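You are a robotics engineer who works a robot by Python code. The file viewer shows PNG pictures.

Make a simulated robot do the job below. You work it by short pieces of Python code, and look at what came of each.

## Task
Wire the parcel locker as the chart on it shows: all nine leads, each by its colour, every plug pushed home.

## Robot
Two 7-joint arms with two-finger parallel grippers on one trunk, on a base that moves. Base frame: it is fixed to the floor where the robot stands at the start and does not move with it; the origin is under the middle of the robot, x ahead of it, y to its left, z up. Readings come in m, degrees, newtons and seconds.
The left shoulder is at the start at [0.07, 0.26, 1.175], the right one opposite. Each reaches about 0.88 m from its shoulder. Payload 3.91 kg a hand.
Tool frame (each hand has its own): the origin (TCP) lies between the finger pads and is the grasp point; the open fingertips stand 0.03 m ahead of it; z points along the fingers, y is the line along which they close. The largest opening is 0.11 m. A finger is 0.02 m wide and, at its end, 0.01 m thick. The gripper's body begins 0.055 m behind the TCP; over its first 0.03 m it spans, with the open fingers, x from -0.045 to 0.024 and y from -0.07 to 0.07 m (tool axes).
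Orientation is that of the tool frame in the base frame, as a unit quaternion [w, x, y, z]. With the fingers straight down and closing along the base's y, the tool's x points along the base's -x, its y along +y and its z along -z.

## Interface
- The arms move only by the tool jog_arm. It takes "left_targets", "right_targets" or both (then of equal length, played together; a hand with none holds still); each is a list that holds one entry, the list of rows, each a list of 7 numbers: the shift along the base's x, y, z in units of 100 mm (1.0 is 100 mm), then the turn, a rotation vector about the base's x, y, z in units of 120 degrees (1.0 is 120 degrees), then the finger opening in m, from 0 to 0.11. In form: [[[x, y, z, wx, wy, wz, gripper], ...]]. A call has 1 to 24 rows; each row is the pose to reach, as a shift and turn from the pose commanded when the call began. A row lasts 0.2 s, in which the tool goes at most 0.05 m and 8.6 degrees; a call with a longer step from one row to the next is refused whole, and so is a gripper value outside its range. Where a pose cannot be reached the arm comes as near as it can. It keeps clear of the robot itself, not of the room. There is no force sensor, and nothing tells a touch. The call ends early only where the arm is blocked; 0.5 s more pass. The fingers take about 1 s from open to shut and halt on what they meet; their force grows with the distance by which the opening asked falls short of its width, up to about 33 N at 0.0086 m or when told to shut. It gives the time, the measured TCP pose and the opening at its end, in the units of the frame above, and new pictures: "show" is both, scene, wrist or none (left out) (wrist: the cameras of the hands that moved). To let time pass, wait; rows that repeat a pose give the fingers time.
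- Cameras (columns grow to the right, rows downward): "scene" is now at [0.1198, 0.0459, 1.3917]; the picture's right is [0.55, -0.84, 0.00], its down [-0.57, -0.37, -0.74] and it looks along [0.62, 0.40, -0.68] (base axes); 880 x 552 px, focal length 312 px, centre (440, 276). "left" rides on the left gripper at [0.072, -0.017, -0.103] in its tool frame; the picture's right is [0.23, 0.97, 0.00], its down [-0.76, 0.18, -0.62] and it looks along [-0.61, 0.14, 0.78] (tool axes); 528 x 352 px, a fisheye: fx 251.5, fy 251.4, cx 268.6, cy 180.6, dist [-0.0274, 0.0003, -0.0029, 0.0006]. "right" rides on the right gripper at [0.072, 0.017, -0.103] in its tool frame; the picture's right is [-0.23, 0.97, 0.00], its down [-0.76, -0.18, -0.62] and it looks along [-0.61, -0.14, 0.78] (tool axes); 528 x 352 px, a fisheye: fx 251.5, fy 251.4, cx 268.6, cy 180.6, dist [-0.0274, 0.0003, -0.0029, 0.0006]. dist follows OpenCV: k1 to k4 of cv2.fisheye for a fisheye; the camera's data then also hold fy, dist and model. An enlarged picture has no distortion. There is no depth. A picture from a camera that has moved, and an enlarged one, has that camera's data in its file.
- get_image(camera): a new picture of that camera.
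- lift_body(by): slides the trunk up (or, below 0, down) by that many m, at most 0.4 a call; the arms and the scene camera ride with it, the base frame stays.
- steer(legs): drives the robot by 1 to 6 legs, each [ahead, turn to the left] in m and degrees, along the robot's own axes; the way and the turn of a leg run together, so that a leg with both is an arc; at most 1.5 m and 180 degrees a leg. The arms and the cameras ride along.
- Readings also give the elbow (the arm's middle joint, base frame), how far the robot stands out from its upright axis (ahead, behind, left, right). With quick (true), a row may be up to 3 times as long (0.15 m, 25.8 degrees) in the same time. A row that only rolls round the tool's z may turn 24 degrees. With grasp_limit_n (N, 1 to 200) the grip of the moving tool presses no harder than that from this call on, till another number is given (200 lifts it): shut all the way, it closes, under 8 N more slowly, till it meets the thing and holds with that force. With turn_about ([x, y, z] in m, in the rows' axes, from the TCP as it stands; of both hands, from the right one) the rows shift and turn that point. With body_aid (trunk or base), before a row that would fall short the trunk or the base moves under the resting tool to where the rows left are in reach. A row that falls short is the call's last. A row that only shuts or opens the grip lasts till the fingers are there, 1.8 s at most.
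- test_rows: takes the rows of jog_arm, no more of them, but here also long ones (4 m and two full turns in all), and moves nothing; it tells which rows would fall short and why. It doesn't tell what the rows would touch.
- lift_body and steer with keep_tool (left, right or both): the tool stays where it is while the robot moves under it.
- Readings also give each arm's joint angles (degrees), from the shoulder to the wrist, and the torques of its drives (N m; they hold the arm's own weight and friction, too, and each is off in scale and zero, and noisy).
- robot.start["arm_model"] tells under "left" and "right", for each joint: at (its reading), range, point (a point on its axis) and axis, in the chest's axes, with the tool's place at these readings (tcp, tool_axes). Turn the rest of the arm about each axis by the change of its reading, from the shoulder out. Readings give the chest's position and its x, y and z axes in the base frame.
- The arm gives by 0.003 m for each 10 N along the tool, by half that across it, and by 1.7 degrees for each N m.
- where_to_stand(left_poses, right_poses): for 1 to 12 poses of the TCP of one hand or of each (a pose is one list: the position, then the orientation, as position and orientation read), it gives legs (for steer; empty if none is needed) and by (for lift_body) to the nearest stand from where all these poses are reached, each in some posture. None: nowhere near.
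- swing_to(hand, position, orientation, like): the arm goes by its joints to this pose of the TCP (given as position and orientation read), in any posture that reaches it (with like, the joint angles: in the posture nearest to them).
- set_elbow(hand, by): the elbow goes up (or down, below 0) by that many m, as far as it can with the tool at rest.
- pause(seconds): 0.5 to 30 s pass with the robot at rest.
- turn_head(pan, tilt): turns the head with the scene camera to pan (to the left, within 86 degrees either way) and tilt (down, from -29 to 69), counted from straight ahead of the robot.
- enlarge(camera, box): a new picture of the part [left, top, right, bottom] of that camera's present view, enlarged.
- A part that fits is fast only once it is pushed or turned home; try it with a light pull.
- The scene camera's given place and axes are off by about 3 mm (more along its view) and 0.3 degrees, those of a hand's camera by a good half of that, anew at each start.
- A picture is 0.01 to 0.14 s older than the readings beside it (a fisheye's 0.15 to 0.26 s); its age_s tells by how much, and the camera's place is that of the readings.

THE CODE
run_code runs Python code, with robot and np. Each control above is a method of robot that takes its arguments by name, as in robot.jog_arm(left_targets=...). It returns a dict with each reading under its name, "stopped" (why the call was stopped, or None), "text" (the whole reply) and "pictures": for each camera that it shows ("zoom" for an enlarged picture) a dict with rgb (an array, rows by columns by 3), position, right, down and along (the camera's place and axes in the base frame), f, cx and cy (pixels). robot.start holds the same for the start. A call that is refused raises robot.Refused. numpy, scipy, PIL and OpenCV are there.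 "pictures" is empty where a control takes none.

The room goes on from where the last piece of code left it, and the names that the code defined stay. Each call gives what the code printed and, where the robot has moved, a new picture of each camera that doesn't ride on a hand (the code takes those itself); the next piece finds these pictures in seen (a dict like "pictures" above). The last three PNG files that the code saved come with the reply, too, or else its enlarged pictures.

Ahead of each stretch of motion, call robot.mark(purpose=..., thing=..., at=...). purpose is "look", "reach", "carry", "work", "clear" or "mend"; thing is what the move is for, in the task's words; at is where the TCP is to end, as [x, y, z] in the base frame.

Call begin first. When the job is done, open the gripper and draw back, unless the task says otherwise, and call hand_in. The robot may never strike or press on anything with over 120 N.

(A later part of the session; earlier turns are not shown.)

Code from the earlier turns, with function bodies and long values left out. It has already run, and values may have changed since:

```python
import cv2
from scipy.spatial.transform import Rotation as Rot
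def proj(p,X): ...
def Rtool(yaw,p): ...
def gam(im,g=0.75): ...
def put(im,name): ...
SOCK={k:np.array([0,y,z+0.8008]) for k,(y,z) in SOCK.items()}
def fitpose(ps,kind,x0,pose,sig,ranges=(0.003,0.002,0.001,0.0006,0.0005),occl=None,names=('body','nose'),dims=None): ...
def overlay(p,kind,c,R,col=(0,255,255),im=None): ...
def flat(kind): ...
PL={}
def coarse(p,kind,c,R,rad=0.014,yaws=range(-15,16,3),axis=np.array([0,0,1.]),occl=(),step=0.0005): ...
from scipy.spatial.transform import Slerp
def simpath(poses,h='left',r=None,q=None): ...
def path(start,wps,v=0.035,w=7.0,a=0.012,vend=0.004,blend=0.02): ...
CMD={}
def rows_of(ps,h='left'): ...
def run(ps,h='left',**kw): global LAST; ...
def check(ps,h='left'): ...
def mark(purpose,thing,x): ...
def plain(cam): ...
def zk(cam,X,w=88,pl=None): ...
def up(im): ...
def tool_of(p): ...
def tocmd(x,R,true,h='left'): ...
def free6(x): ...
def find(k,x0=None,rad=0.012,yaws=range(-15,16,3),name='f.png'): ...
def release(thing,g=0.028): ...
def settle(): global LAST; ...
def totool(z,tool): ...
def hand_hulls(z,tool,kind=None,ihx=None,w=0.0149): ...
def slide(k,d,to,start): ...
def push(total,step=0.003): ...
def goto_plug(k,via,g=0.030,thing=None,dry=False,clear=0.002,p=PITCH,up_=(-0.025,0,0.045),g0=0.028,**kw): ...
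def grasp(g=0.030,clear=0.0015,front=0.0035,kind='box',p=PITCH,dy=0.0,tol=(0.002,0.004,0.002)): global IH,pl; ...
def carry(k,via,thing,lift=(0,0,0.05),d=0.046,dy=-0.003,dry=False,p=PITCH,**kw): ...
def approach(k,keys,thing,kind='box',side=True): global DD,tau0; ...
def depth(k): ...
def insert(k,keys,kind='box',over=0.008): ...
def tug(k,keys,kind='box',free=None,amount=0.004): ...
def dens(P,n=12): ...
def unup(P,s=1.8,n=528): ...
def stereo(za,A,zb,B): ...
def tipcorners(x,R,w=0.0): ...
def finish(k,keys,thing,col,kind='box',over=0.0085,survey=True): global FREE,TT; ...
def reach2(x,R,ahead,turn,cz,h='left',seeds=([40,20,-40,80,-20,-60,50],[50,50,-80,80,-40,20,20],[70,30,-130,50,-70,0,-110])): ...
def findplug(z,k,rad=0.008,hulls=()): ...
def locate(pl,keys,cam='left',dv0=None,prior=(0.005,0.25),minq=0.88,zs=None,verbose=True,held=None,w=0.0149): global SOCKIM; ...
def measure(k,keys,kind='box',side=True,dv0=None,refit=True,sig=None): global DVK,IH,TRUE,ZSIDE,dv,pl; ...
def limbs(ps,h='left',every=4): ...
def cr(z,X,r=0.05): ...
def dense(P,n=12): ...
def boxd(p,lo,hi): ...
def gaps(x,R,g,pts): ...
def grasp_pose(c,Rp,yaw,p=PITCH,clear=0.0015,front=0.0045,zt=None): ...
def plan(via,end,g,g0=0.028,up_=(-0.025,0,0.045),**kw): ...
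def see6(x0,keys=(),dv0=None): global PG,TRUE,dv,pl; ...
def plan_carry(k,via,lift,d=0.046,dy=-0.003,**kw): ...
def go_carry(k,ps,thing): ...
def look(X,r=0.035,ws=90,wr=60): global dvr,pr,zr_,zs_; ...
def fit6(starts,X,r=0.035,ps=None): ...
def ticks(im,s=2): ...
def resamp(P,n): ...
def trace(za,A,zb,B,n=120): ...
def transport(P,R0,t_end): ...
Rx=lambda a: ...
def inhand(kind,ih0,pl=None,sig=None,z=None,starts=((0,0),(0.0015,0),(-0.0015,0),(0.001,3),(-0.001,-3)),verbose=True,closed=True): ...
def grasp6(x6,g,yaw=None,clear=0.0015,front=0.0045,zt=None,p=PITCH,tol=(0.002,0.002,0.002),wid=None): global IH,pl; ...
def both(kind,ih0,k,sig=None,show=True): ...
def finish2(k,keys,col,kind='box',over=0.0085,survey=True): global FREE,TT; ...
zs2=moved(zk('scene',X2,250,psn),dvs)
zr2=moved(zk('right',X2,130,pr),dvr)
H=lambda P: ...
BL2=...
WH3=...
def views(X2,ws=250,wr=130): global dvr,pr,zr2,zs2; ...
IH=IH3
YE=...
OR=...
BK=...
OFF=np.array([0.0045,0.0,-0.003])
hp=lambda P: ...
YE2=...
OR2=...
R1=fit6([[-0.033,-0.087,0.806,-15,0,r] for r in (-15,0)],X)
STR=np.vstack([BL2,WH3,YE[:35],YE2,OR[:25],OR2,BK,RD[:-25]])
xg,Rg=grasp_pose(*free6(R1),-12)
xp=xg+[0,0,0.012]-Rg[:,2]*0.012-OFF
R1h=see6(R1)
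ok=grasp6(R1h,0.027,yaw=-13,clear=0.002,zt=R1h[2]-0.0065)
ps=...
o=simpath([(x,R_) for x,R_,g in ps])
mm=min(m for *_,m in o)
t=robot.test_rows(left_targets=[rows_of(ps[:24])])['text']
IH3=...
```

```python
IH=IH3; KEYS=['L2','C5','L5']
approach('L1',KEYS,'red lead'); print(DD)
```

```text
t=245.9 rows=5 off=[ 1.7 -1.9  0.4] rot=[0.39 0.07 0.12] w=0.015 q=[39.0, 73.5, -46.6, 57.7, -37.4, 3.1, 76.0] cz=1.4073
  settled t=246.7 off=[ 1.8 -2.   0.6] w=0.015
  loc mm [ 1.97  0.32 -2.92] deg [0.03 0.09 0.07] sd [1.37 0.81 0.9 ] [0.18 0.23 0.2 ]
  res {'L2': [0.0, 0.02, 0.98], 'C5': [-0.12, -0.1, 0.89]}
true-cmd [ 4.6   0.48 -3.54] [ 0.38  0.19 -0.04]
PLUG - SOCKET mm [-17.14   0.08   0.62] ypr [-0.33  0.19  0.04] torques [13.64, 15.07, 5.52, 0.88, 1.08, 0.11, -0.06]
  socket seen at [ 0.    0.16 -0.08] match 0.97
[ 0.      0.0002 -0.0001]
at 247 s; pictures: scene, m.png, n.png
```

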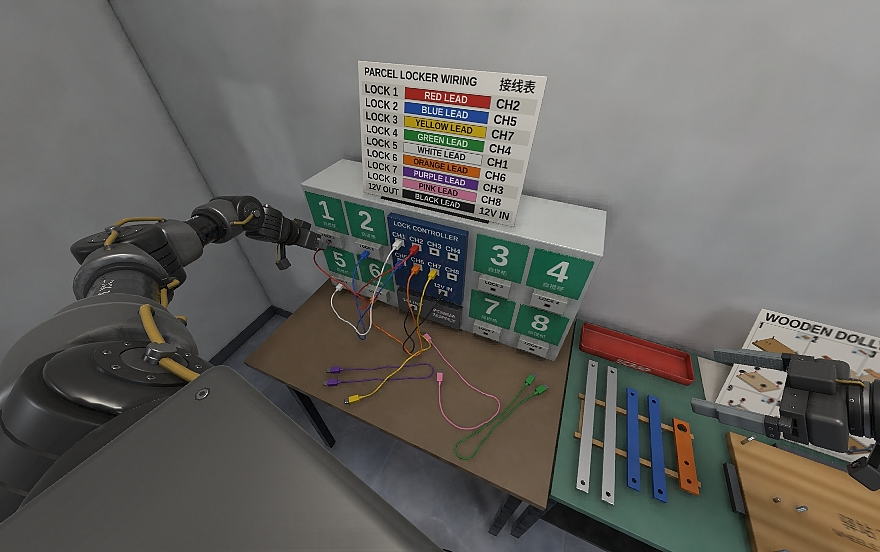

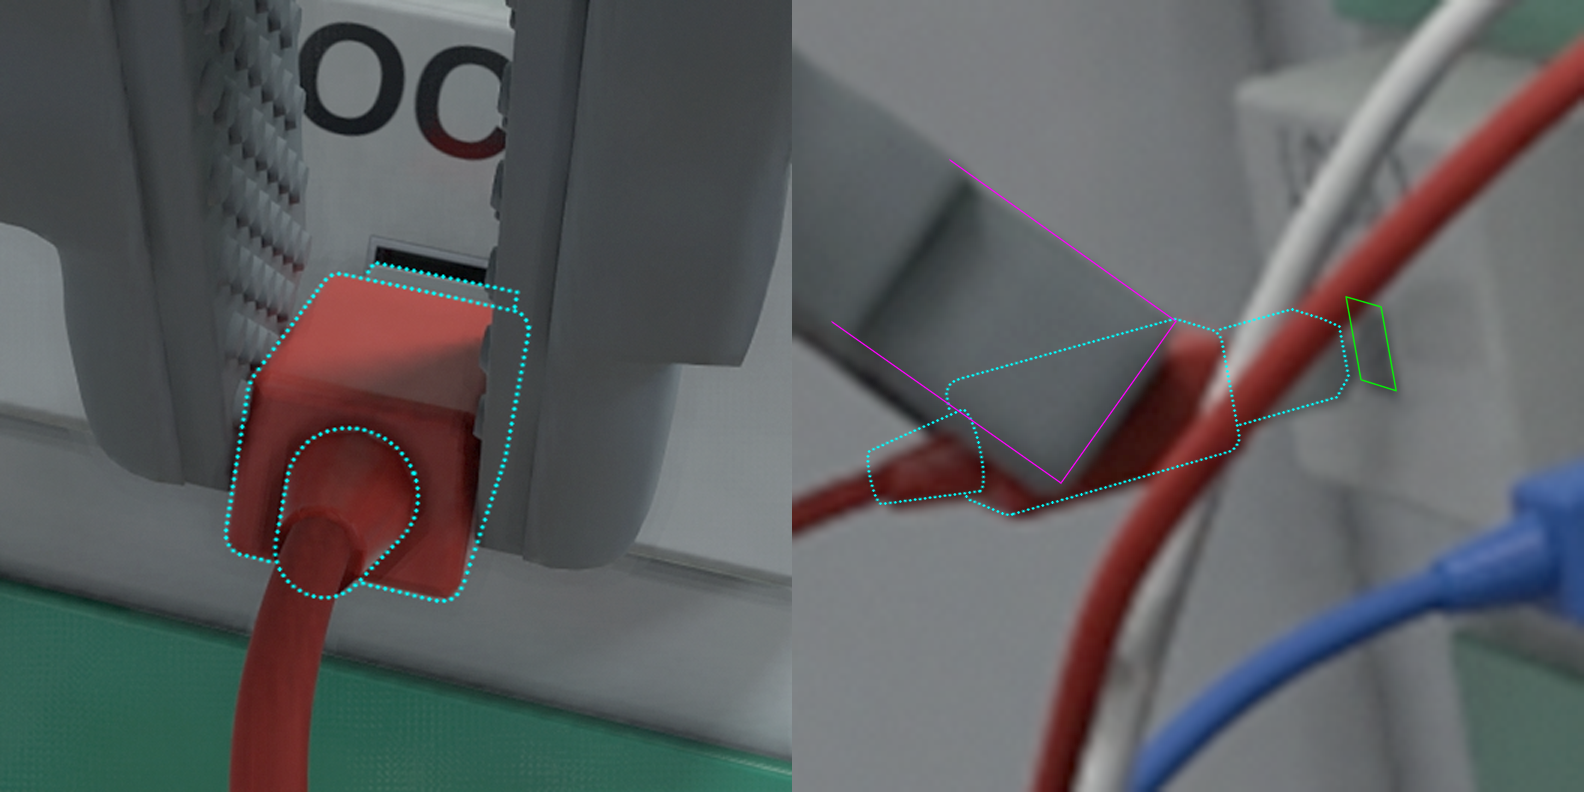

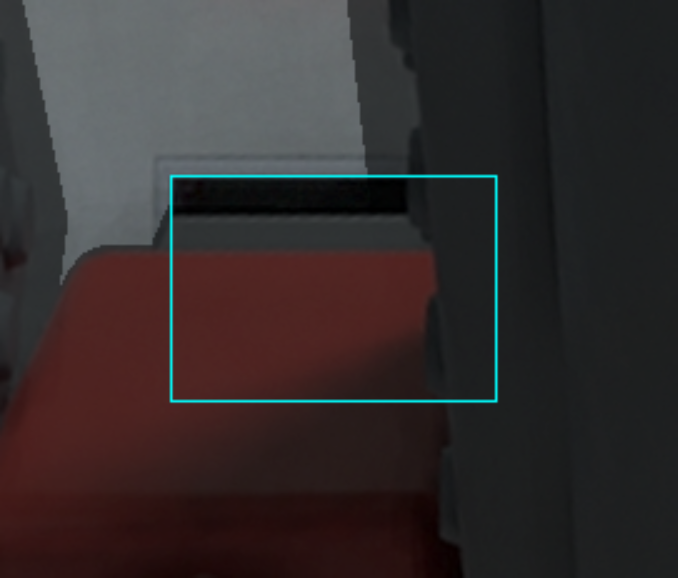

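```python
DD=DD+[0,0,0.0002]; print(finish2('L1',KEYS,'red'))
```

```text
t=249.4 rows=9 off=[-5.7 -1.1  0.4] rot=[ 0.24  1.14 -0.09] w=0.015 q=[47.1, 68.7, -48.8, 48.0, -42.5, 3.4, 70.1] cz=1.4077
  settled t=249.9 off=[-5.7 -1.1  0.4] w=0.015
push N [12.2  0.5  0.5]
  skip C5 0.44
  loc mm [ 1.51  0.03 -2.53] deg [0.05 0.07 0.  ] sd [1.59 1.38 0.97] [0.24 0.24 0.23]
  res {'L2': [-0.0, 0.01, 0.95]}
true-cmd [-2.53  0.07 -2.99] [ 0.29  1.2  -0.27]
PLUG - SOCKET mm [ 0.94 -0.41  0.11] ypr [-0.22 -1.01 -0.09] torques [22.76, 12.21, 7.61, 2.79, 3.75, 0.21, 0.02]
t=250.9 rows=3 off=[ 4.4 -1.4 -0.5] rot=[0.44 0.25 0.15] w=0.015 q=[45.8, 71.0, -51.4, 52.5, -38.9, 3.7, 74.5] cz=1.4057
  settled t=251.4 off=[ 4.4 -1.4 -0.5] w=0.015
push N [ 0.3 -0.5 -1.1]
  skip C5 0.4
  loc mm [ 1.76  0.19 -2.26] deg [0.05 0.05 0.02] sd [1.6  1.38 0.96] [0.24 0.24 0.23]
  res {'L2': [-0.0, 0.01, 0.98]}
true-cmd [ 7.71  0.32 -3.5 ] [ 0.43  0.12 -0.11]
PLUG - SOCKET mm [ 0.52 -0.01  0.2 ] ypr [-0.06  0.08  0.05] torques [14.21, 14.27, 4.96, 1.05, 0.87, 0.15, -0.04]
moved in the pull mm -0.42
True
at 251 s; pictures: scene, m.png, top.png
```

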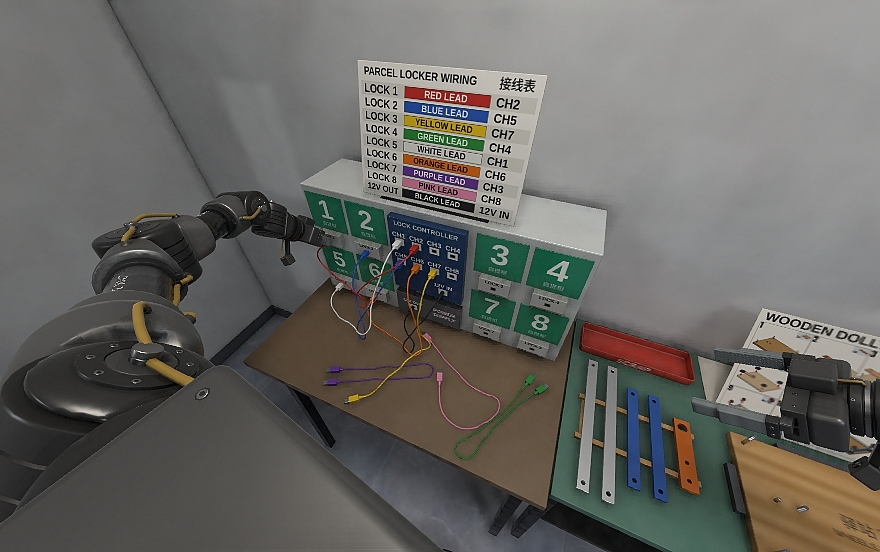

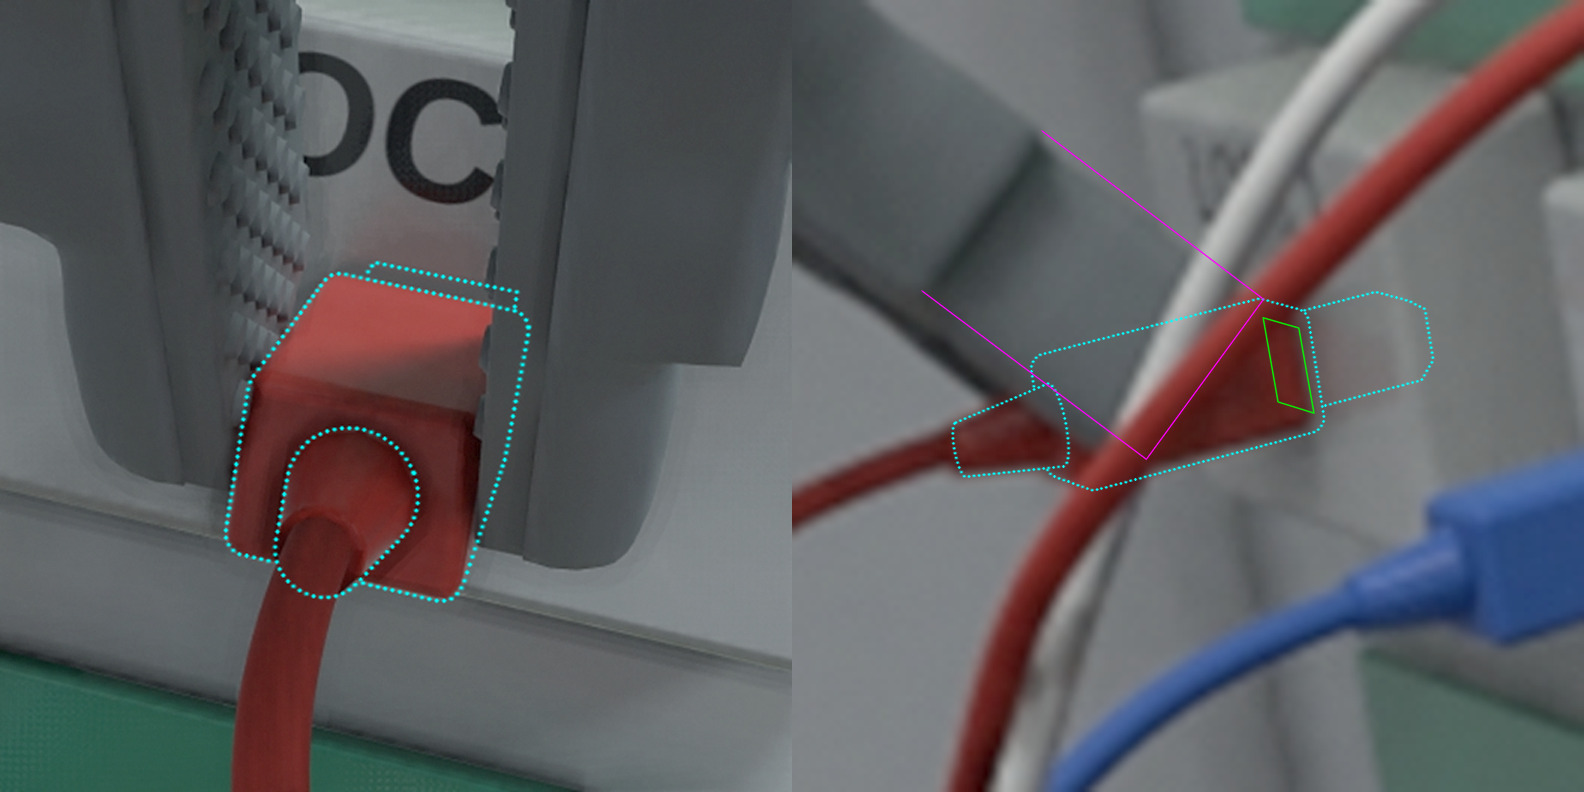

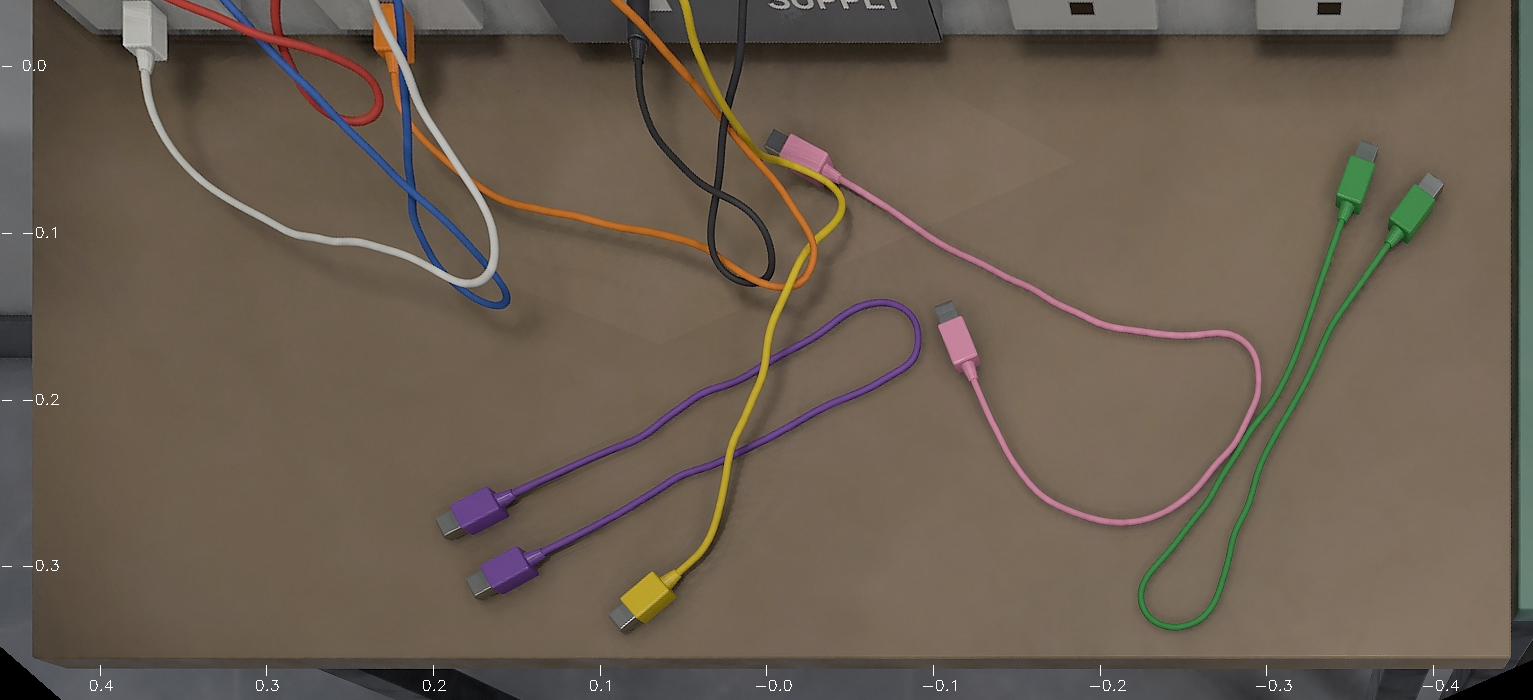

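```python
d0=depth('L1'); push(-0.0025); measure('L1',KEYS,refit=False); print('moved',(depth('L1')-d0)*1000)
```

```text
t=251.9 rows=1 off=[ 6.7 -1.4 -0.7] rot=[ 0.41 -0.11  0.15] w=0.015 q=[44.9, 71.5, -51.0, 53.5, -38.1, 3.7, 74.9] cz=1.4066
  settled t=252.4 off=[ 6.7 -1.5 -0.7] w=0.015
push N [-3.2 -0.5 -1.3]
  skip C5 0.41
  loc mm [ 2.35  0.95 -2.33] deg [0.06 0.05 0.07] sd [1.6  1.37 0.95] [0.24 0.24 0.23]
  res {'L2': [-0.01, 0.01, 0.99]}
true-cmd [ 9.89  0.19 -3.73] [ 0.43 -0.08 -0.04]
PLUG - SOCKET mm [ 0.28 -0.1   0.08] ypr [0.01 0.28 0.06] torques [12.54, 14.68, 4.24, 0.34, 0.04, 0.15, -0.1]
moved -0.2353401413698747
at 252 s; pictures: scene, m.png
```

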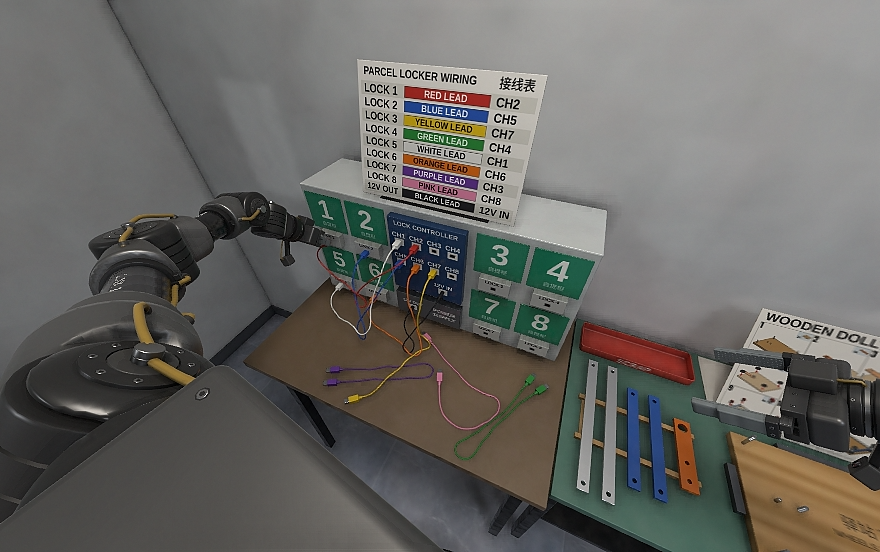

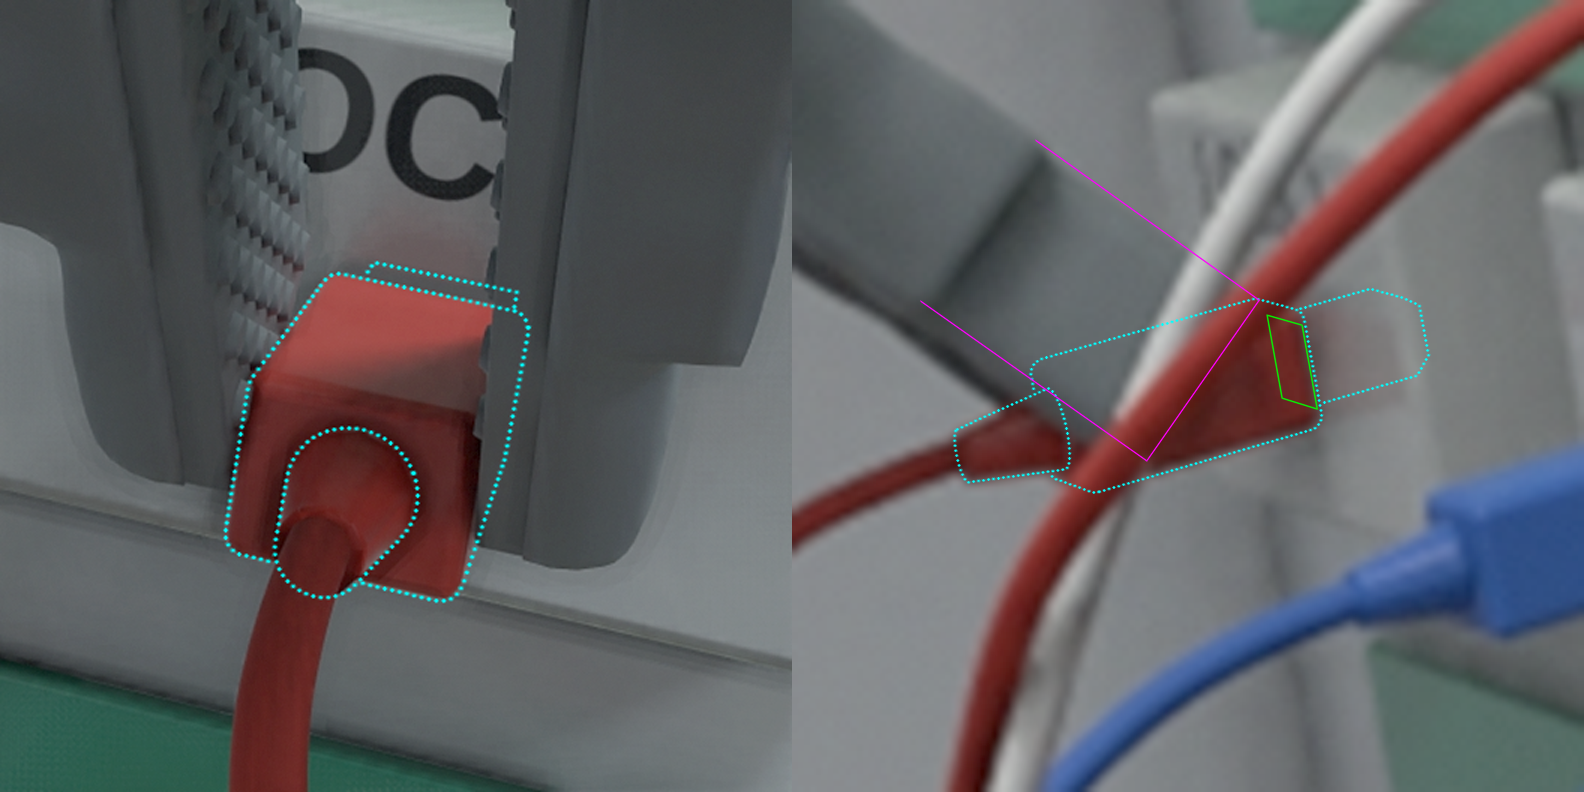

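```python
views(np.array([-0.09,-0.03,0.85]),120,80)
```

```text
at 252 s; pictures: s2.png, r2.png
```

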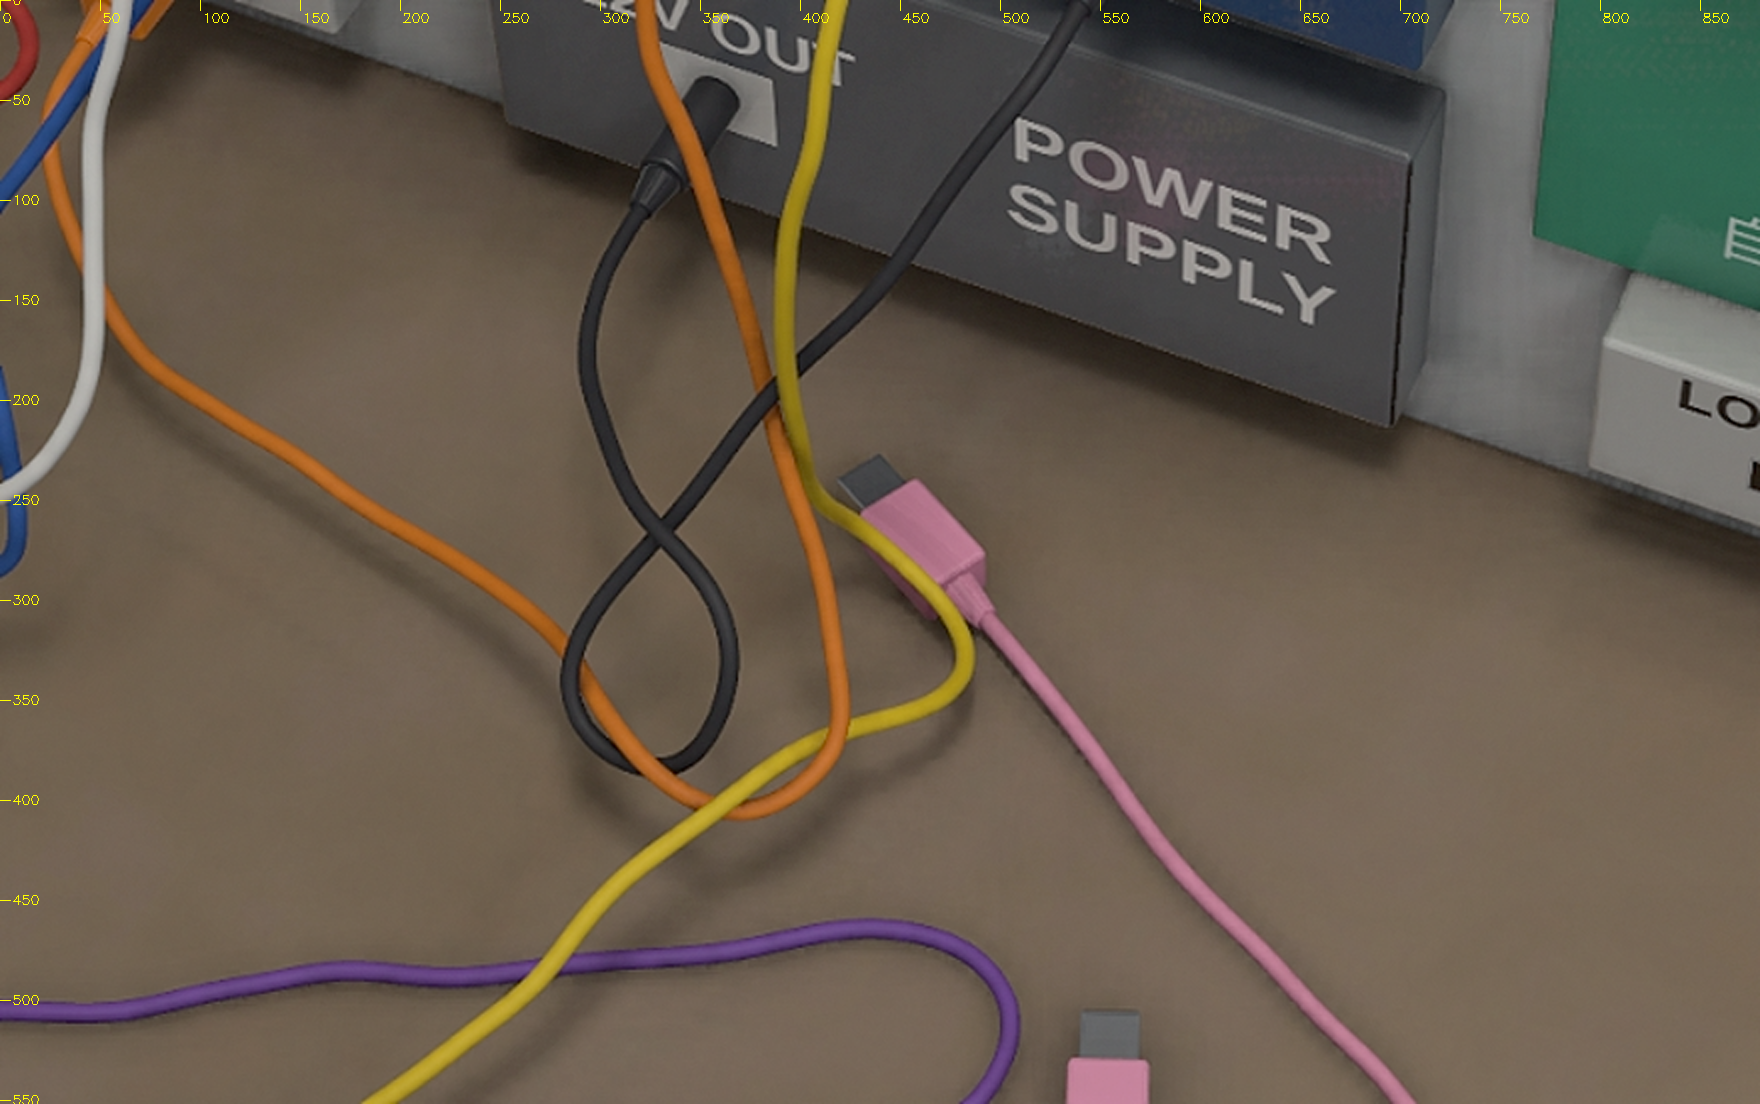

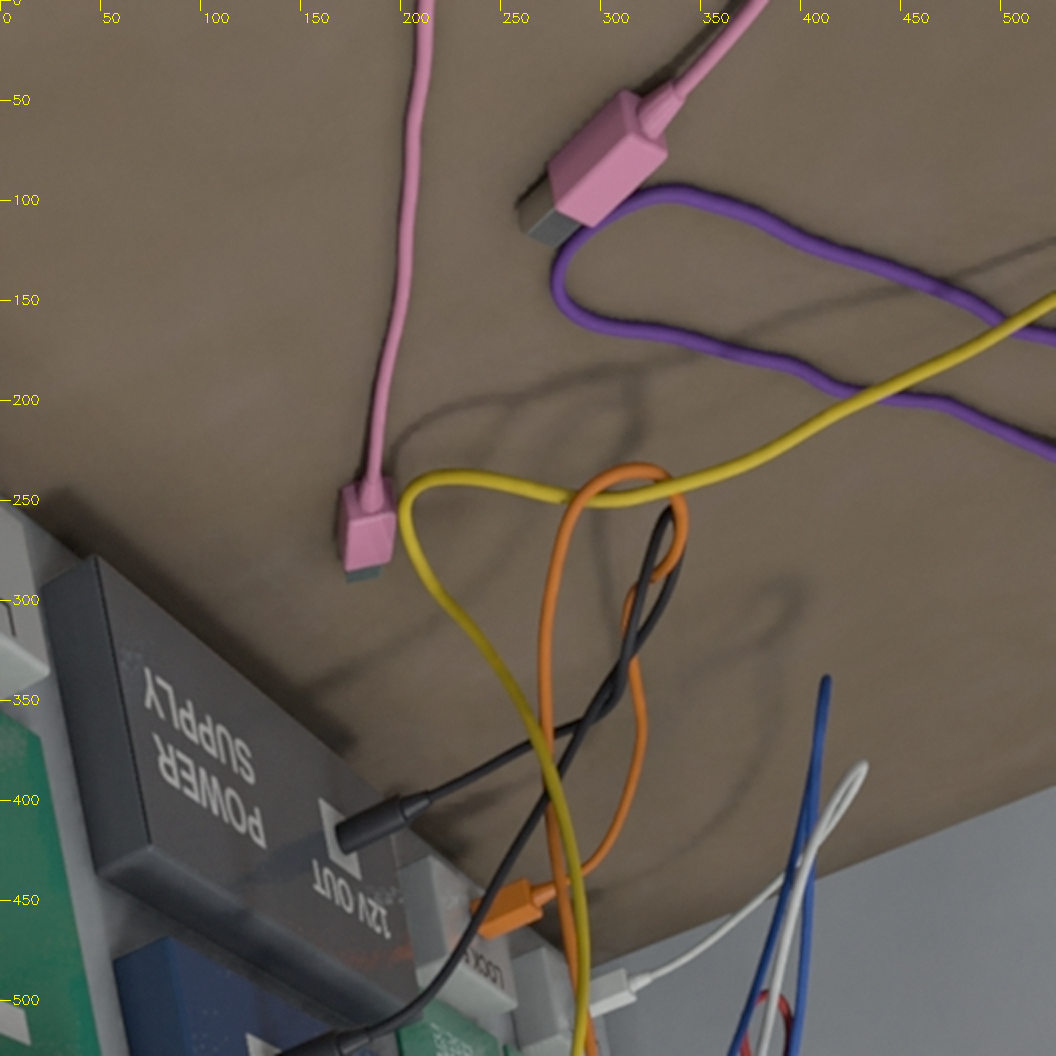

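```python
YE2=trace(zs2,H([(835,0),(815,130),(790,240),(785,340),(795,430),(820,500),(870,535),(925,580),(958,630),(962,675),(925,708),(850,728),(780,762),(715,808),(610,895),(530,985),(370,1100)]),
         zr2,H([(583,960),(572,850),(540,740),(490,650),(435,580),(408,525),(412,490),(450,477),(510,486),(590,500),(680,487),(780,445),(890,385),(1050,298)]))
OR2=trace(zs2,H([(645,0),(680,125),(735,270),(778,440),(818,560),(838,700),(830,760),(790,800),(740,812),(670,780),(600,705),(530,610),(400,530),(250,435)]),
         zr2,H([(570,930),(552,800),(545,660),(560,540),(590,488),(635,470),(670,487),(681,525),(665,568),(635,592),(630,660),(640,750),(615,835)]))
im=find('pink2'); c,R=flat('box')(PL['pink2']); print(((YE2-c)@R+[0,0,c[2]])[30:85:4].round(4)); print(((OR2-c)@R+[0,0,c[2]])[20:70:6].round(4))
FACE=np.array([[0,y,z] for y in np.arange(-0.24,0.12,0.004) for z in np.arange(0.81,1.0,0.004)])
for yw,pp in ((62,42),(55,42),(50,42)):
    x,Rg=grasp_pose(c,R,yw,p=pp); print(x.round(3),'Y',gaps(x,Rg,0.023,YE2),'O',min(gaps(x,Rg,0.023,OR2).values()),'K',min(gaps(x,Rg,0.023,BK).values()),'face',gaps(x,Rg,0.023,FACE))
```

```text
max epipolar miss 0.0408
max epipolar miss 0.04
pink2 [-0.05   -0.0125 61.2148] 0.74
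[[-0.0301  0.0414  0.9195]
 [-0.0292  0.0406  0.9066]
 [-0.0276  0.0391  0.8934]
 [-0.025   0.0367  0.88  ]
 [-0.022   0.0335  0.8664]
 [-0.0194  0.0292  0.8531]
 [-0.0175  0.0236  0.8407]
 [-0.0201  0.0173  0.8306]
 [-0.0262  0.0119  0.822 ]
 [-0.034   0.0096  0.8152]
 [-0.0452  0.0134  0.8152]
 [-0.0547  0.0226  0.8215]
 [-0.0587  0.0332  0.8278]
 [-0.0586  0.0442  0.8327]]
[[-0.0102  0.0413  0.9356]
 [-0.0144  0.0409  0.9225]
 [-0.0177  0.0409  0.9094]
 [-0.0215  0.0412  0.8966]
 [-0.0268  0.0417  0.8847]
 [-0.0332  0.0421  0.8739]
 [-0.0397  0.043   0.8635]
 [-0.046   0.0452  0.8535]
 [-0.0527  0.0489  0.8446]]
[-0.065 -0.041  0.828] Y {'finger': 0, 'rail': 7, 'body': 35, 'cam': 99} O 14 K 12 face {'finger': 29, 'rail': 16, 'body': 50, 'cam': 87}
[-0.067 -0.039  0.828] Y {'finger': 0, 'rail': 3, 'body': 30, 'cam': 94} O 10 K 6 face {'finger': 29, 'rail': 22, 'body': 59, 'cam': 101}
[-0.068 -0.039  0.828] Y {'finger': 0, 'rail': 0, 'body': 26, 'cam': 90} O 7 K 1 face {'finger': 30, 'rail': 26, 'body': 65, 'cam': 111}
at 252 s; pictures: f.png
```

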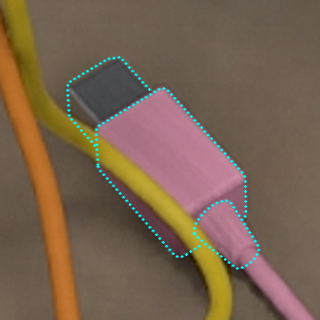

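```python
STR=np.vstack([BL2,WH3,YE[:35],YE2,OR[:25],OR2,BK,dense(np.array([[-0.037,0.026,1.113],[-0.08,0.035,1.09],[-0.12,0.08,1.02],[-0.12,0.15,0.93]])),dense(np.array([[-0.037,0.335,1.041],[-0.09,0.32,1.01],[-0.11,0.25,0.94]]))])
xg,Rg=grasp_pose(c,R,56); lat=R[:,1]; ax=R[:,0]
xp=xg-lat*0.012-ax*0.006+[0,0,0.017]-OFF
x0,R0_,_=CMD['left']
wps=[(x0+[-0.035,0,0.04],R0_,0.028),(np.array([-0.19,0.12,1.08]),Rtool(-25,48),0.024),(np.array([-0.16,-0.10,0.98]),Rtool(0,48),0.015),(xp-ax*0.03-lat*0.004+[0,0,0.035],Rtool(42,43),0.006),(xp,Rg,0.006)]
ps=path((x0,R0_,0.028),wps,blend=0.025,v=0.046,w=8.2); check(ps); limbs(ps)
for x,R_,g in ps: print(x,round(g,3),gaps(x+OFF,R_,g,STR),min(gaps(x+OFF,R_,g,FACE).values()))
```

```text
rows 24 max err 0.0001 min margin 23 end q [ 32.  20. -53.  58.  16. -78.  91.]
every row is in reach
shoulder [-0.6  -0.07  1.41] elbow end [-0.38 -0.    1.11] max x -0.38 wrist end [-0.13 -0.16  0.99] max x -0.13
[-0.0468  0.3355  1.0748] 0.028 {'finger': 15, 'rail': 79, 'body': 105, 'cam': 103} 197
[-0.0596  0.3354  1.0894] 0.028 {'finger': 22, 'rail': 98, 'body': 124, 'cam': 122} 203
[-0.0784  0.3284  1.1057] 0.028 {'finger': 41, 'rail': 121, 'body': 147, 'cam': 147} 207
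[-0.0986  0.2936  1.1032] 0.027 {'finger': 48, 'rail': 127, 'body': 154, 'cam': 162} 184
[-0.1189  0.2551  1.098 ] 0.027 {'finger': 63, 'rail': 128, 'body': 161, 'cam': 180} 163
[-0.1392  0.2165  1.0929] 0.026 {'finger': 62, 'rail': 133, 'body': 171, 'cam': 188} 153
[-0.1595  0.178   1.0877] 0.025 {'finger': 64, 'rail': 131, 'body': 165, 'cam': 194} 156
[-0.1796  0.1394  1.0825] 0.024 {'finger': 61, 'rail': 135, 'body': 165, 'cam': 200} 159
[-0.1872  0.1004  1.071 ] 0.023 {'finger': 48, 'rail': 122, 'body': 153, 'cam': 189} 156
[-0.1819  0.0608  1.0531] 0.022 {'finger': 28, 'rail': 100, 'body': 133, 'cam': 174} 147
[-0.1765  0.0212  1.0351] 0.02 {'finger': 43, 'rail': 85, 'body': 120, 'cam': 172} 139
[-0.1711 -0.0184  1.0171] 0.018 {'finger': 42, 'rail': 76, 'body': 116, 'cam': 181} 134
[-0.1657 -0.058   0.9991] 0.017 {'finger': 33, 'rail': 88, 'body': 129, 'cam': 174} 130
[-0.1594 -0.0938  0.9811] 0.015 {'finger': 55, 'rail': 88, 'body': 125, 'cam': 180} 126
[-0.1452 -0.0963  0.9632] 0.013 {'finger': 50, 'rail': 74, 'body': 111, 'cam': 176} 109
[-0.1294 -0.0924  0.9454] 0.012 {'finger': 38, 'rail': 58, 'body': 94, 'cam': 163} 92
[-0.1136 -0.0885  0.9276] 0.01 {'finger': 36, 'rail': 43, 'body': 79, 'cam': 152} 75
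[-0.0979 -0.0846  0.9097] 0.008 {'finger': 39, 'rail': 31, 'body': 67, 'cam': 143} 59
[-0.0821 -0.0807  0.8919] 0.007 {'finger': 40, 'rail': 22, 'body': 60, 'cam': 135} 44
[-0.0727 -0.0733  0.8767] 0.006 {'finger': 31, 'rail': 18, 'body': 47, 'cam': 125} 31
[-0.0687 -0.0634  0.8643] 0.006 {'finger': 16, 'rail': 14, 'body': 36, 'cam': 117} 23
[-0.0659 -0.0563  0.8555] 0.006 {'finger': 7, 'rail': 10, 'body': 30, 'cam': 112} 17
[-0.0643 -0.0521  0.8502] 0.006 {'finger': 4, 'rail': 7, 'body': 27, 'cam': 110} 14
[-0.0637 -0.0507  0.8485] 0.006 {'finger': 4, 'rail': 7, 'body': 26, 'cam': 109} 13
at 252 s; pictures: scene
```

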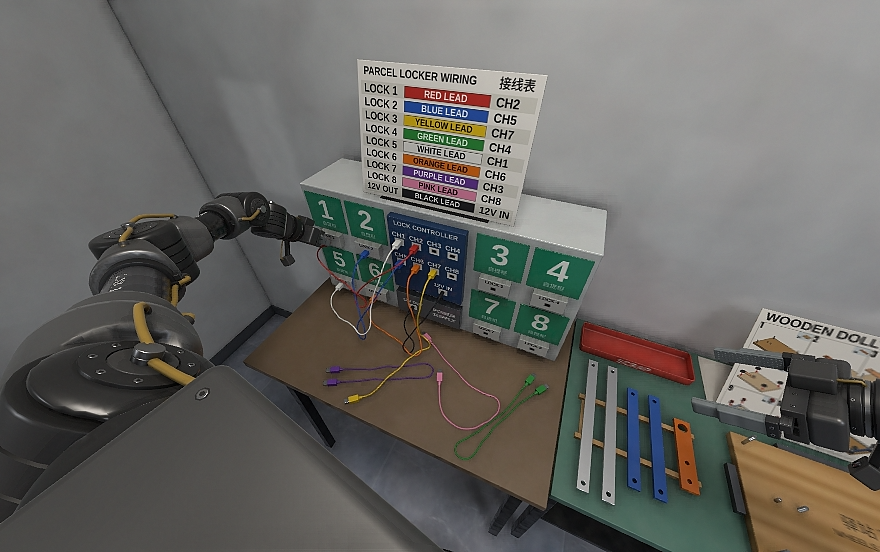

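```python
wps=[(x0+[-0.035,0,0.04],R0_,0.028),(np.array([-0.195,0.11,1.095]),Rtool(-25,48),0.024),(np.array([-0.168,-0.10,0.99]),Rtool(2,48),0.015),(xp-ax*0.03-lat*0.004+[0,0,0.035],Rtool(42,43),0.006),(xp,Rg,0.006)]
ps=path((x0,R0_,0.028),wps,blend=0.025,v=0.047,w=8.3); t=robot.test_rows(left_targets=[rows_of(ps[:24])])['text']; print(len(ps),t,min(min(gaps(x+OFF,R_,g,STR).values()) for x,R_,g in ps[3:-5]))
if len(ps)<=24 and 'every row' in t:
    release('red lead'); mark('reach','pink lead',xg); run(ps); settle()
    pl=plain('left'); TRUE=tool_of(pl); z=zk('left',c+R@[-0.012,0,0.004],88,pl); oc=lambda p:hand_hulls(p,TRUE,None,None,w=0.006)
    c2,R2=coarse(z,'box',c+[0,0,0.0025],R,0.008,[-2,0,2],occl=oc(z))
    P2h,q,sd=fitpose([z],'box',[*c2,PL['pink2'][2],0,0],free6,[0.003,0.003,0.001,2,1,1],ranges=(0.002,0.001,0.0005,0.0004),names=('body',),occl=oc); print(P2h,q,sd,(P2h[:3]-c)*1000)
    put(np.hstack([cv2.resize(up(gam(pl['rgb'])),None,fx=2,fy=2,interpolation=cv2.INTER_CUBIC),cv2.resize(up(overlay(z,'box',*free6(P2h))),(704,704))]),'g.png')
```

```text
23 every row is in reach 24
t=253.6 rows=1 off=[ 2.6 -1.1  0.1] rot=[0.3  0.37 0.22] w=0.0276 q=[45.0, 71.6, -51.1, 53.5, -38.8, 3.9, 75.0] cz=1.4062
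t=258.7 rows=23 off=[ 2.  -0.4 -1.1] rot=[0.25 0.33 0.39] w=0.0057 q=[31.2, 16.3, -50.3, 54.1, 27.4, -75.2, 78.7] cz=1.4083
  settled t=259.2 off=[ 2.  -0.3 -1.4] w=0.0057
[-0.0514 -0.0115  0.8063 61.2463  0.0257 -0.1991] 0.9578947368421052 [0.0003 0.0006 0.0003 0.2588 0.5796 0.4442] [-1.3563  1.0022  1.8464]
at 259 s; pictures: scene, g.png
```

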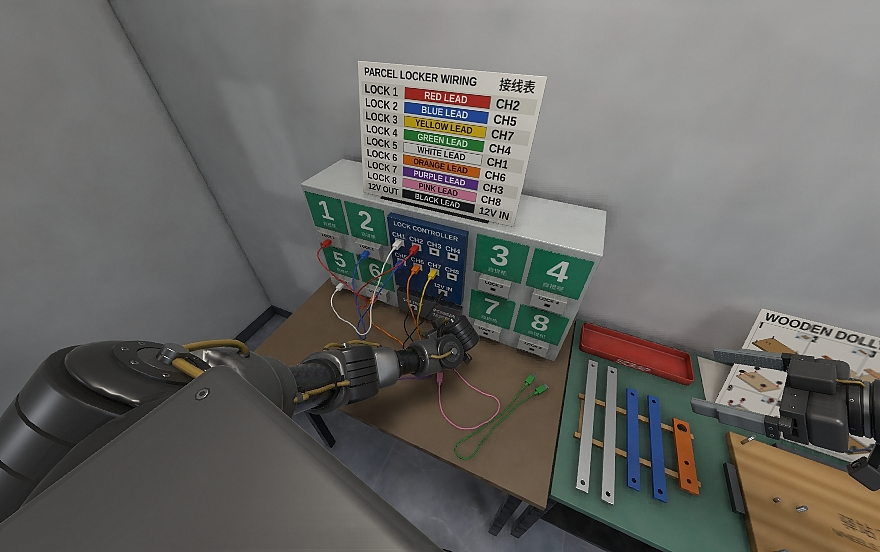

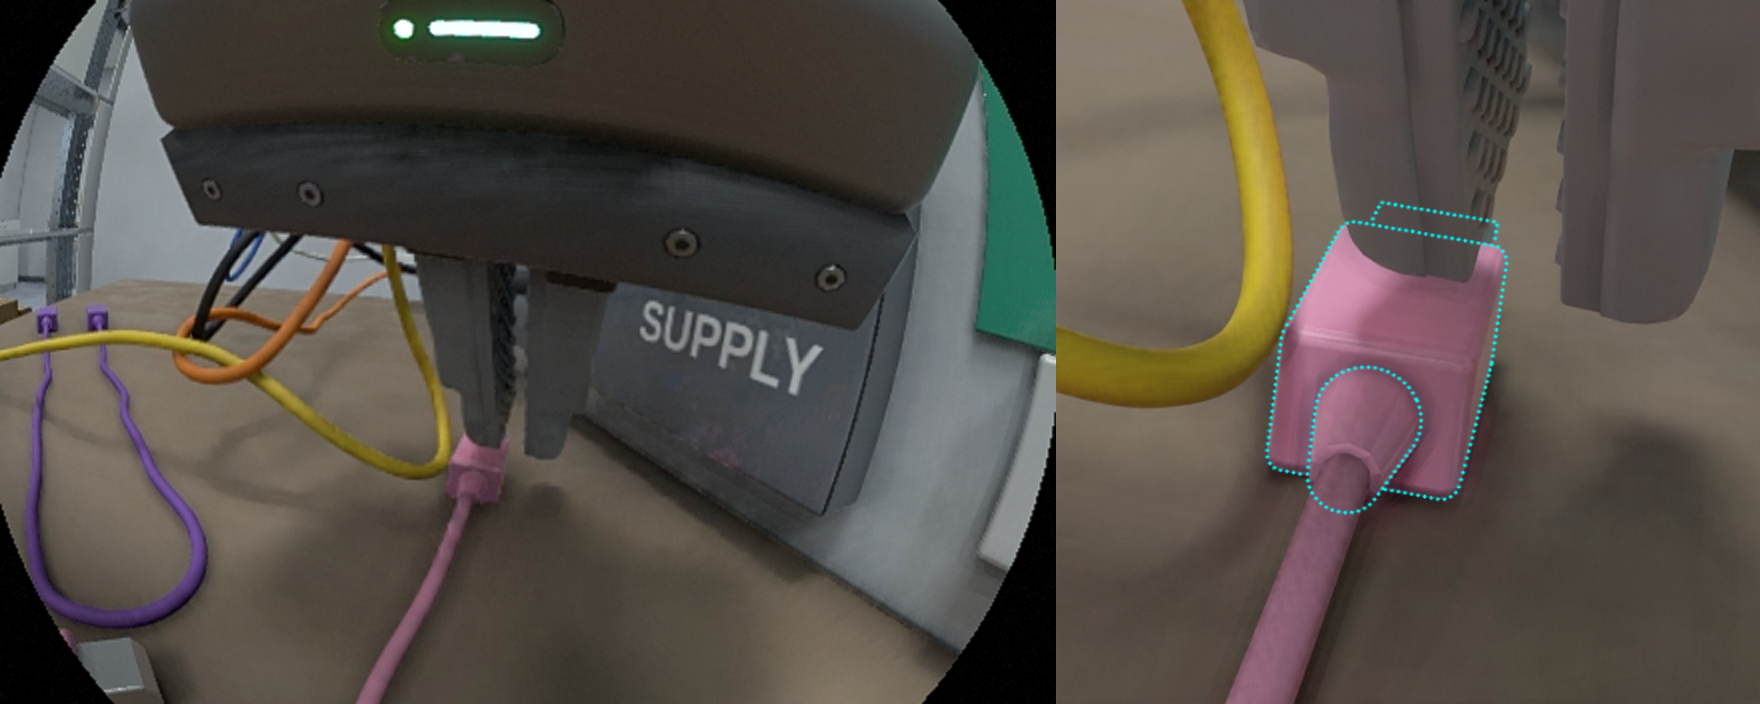

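```python
xg2,Rg2=grasp_pose(*free6(P2h),59,zt=P2h[2]-0.0065); xc,Rc=tocmd(xg2-ax*0.007+[0,0,0.0145],Rg2,TRUE); print((xc-CMD['left'][0])*1000)
x0,R0_,_=CMD['left']; SL=Slerp([0,1],Rot.from_matrix([R0_,Rc]))
run([(x0+(xc-x0)*t,SL(t).as_matrix(),g) for t,g in ((0.2,0.014),(0.55,0.022),(0.87,0.024),(1,0.024))]); settle()
P2h=see6(P2h)
```

```text
[-9.6612  2.4831 -1.9085]
t=260.3 rows=4 off=[ 3.  -1.1 -1.6] rot=[0.02 0.3  0.07] w=0.0238 q=[30.5, 16.4, -50.4, 54.7, 29.2, -76.8, 79.6] cz=1.4083
  settled t=260.8 off=[ 2.9 -1.  -1.8] w=0.0238
[-0.0514 -0.0114  0.8065 61.3052  0.3911 -0.2658] 1.0 sd [0.0003 0.0006 0.0002 0.2357 0.4367 0.4215] was [-0.0514 -0.0115  0.8063 61.2463  0.0257 -0.1991]
at 261 s; pictures: scene, g.png
```

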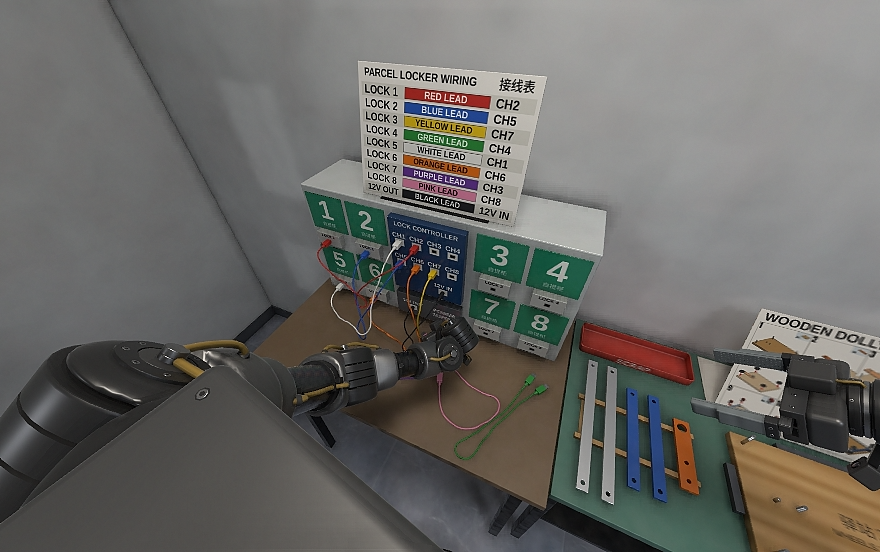

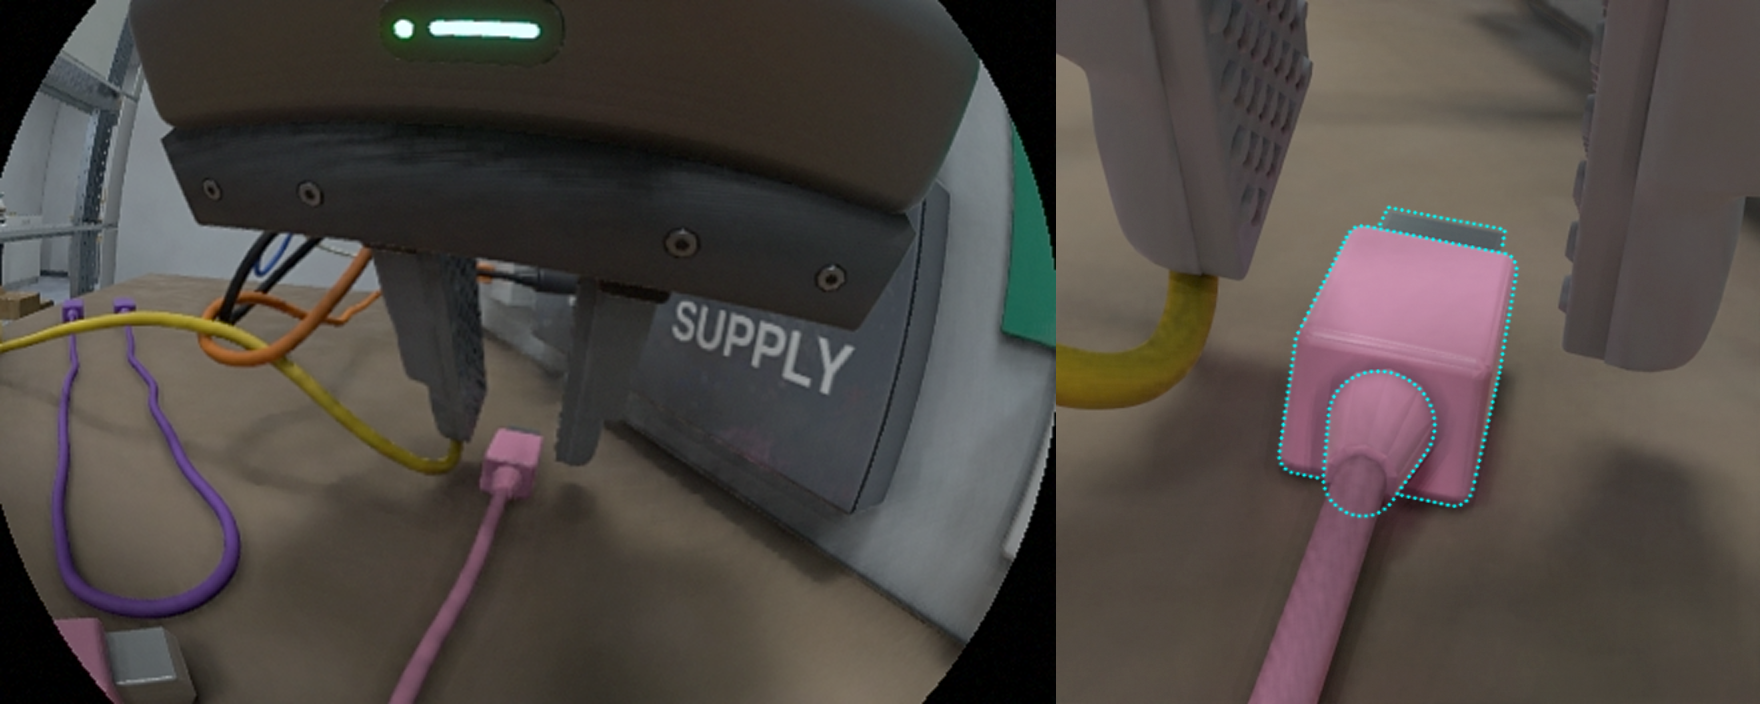

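```python
c_,Rp=free6(P2h); xg2,Rg2=grasp_pose(c_,Rp,61,zt=P2h[2]-0.0065,clear=0.0035,front=0.004); xg2=xg2-lat*0.0005; xc,Rc=tocmd(xg2,Rg2,TRUE)
ih0=(Rg2.T@(c_-xg2),Rg2.T@Rp); x0,R0_,_=CMD['left']; SL=Slerp([0,1],Rot.from_matrix([R0_,Rc])); print((xc-x0)*1000)
run([(x0+(xc-x0)*t,SL(min(1,2*t)).as_matrix(),0.0205) for t in (0.08,0.25,0.5,0.75,0.92,1)]); settle()
pl=plain('left'); ih1,z,im=inhand('box',ih0,pl,closed=False,starts=((0,0),(0.0015,0),(-0.0015,0)))
put(np.hstack([im,cv2.resize(up(gam(pl['rgb'])),(1188,792),interpolation=cv2.INTER_CUBIC)]),'h.png')
```

```text
[  4.3439   6.1842 -12.0306]
t=262.3 rows=6 off=[ 2.3 -0.5 -1.2] rot=[-0.01  0.55  0.31] w=0.0204 q=[31.5, 14.4, -48.5, 48.8, 28.1, -74.1, 81.0] cz=1.4083
  settled t=262.8 off=[ 2.5 -0.4 -1.1] w=0.0204
  in hand: d mm [-1.13 -0.7  -1.03] ypr [ 0.24 -0.59  0.4 ] q 0.97 sd [0.51 0.06 0.18] [0.21 0.24 0.4 ] others [0.98, 0.98, 0.74]
at 263 s; pictures: scene, h.png
```

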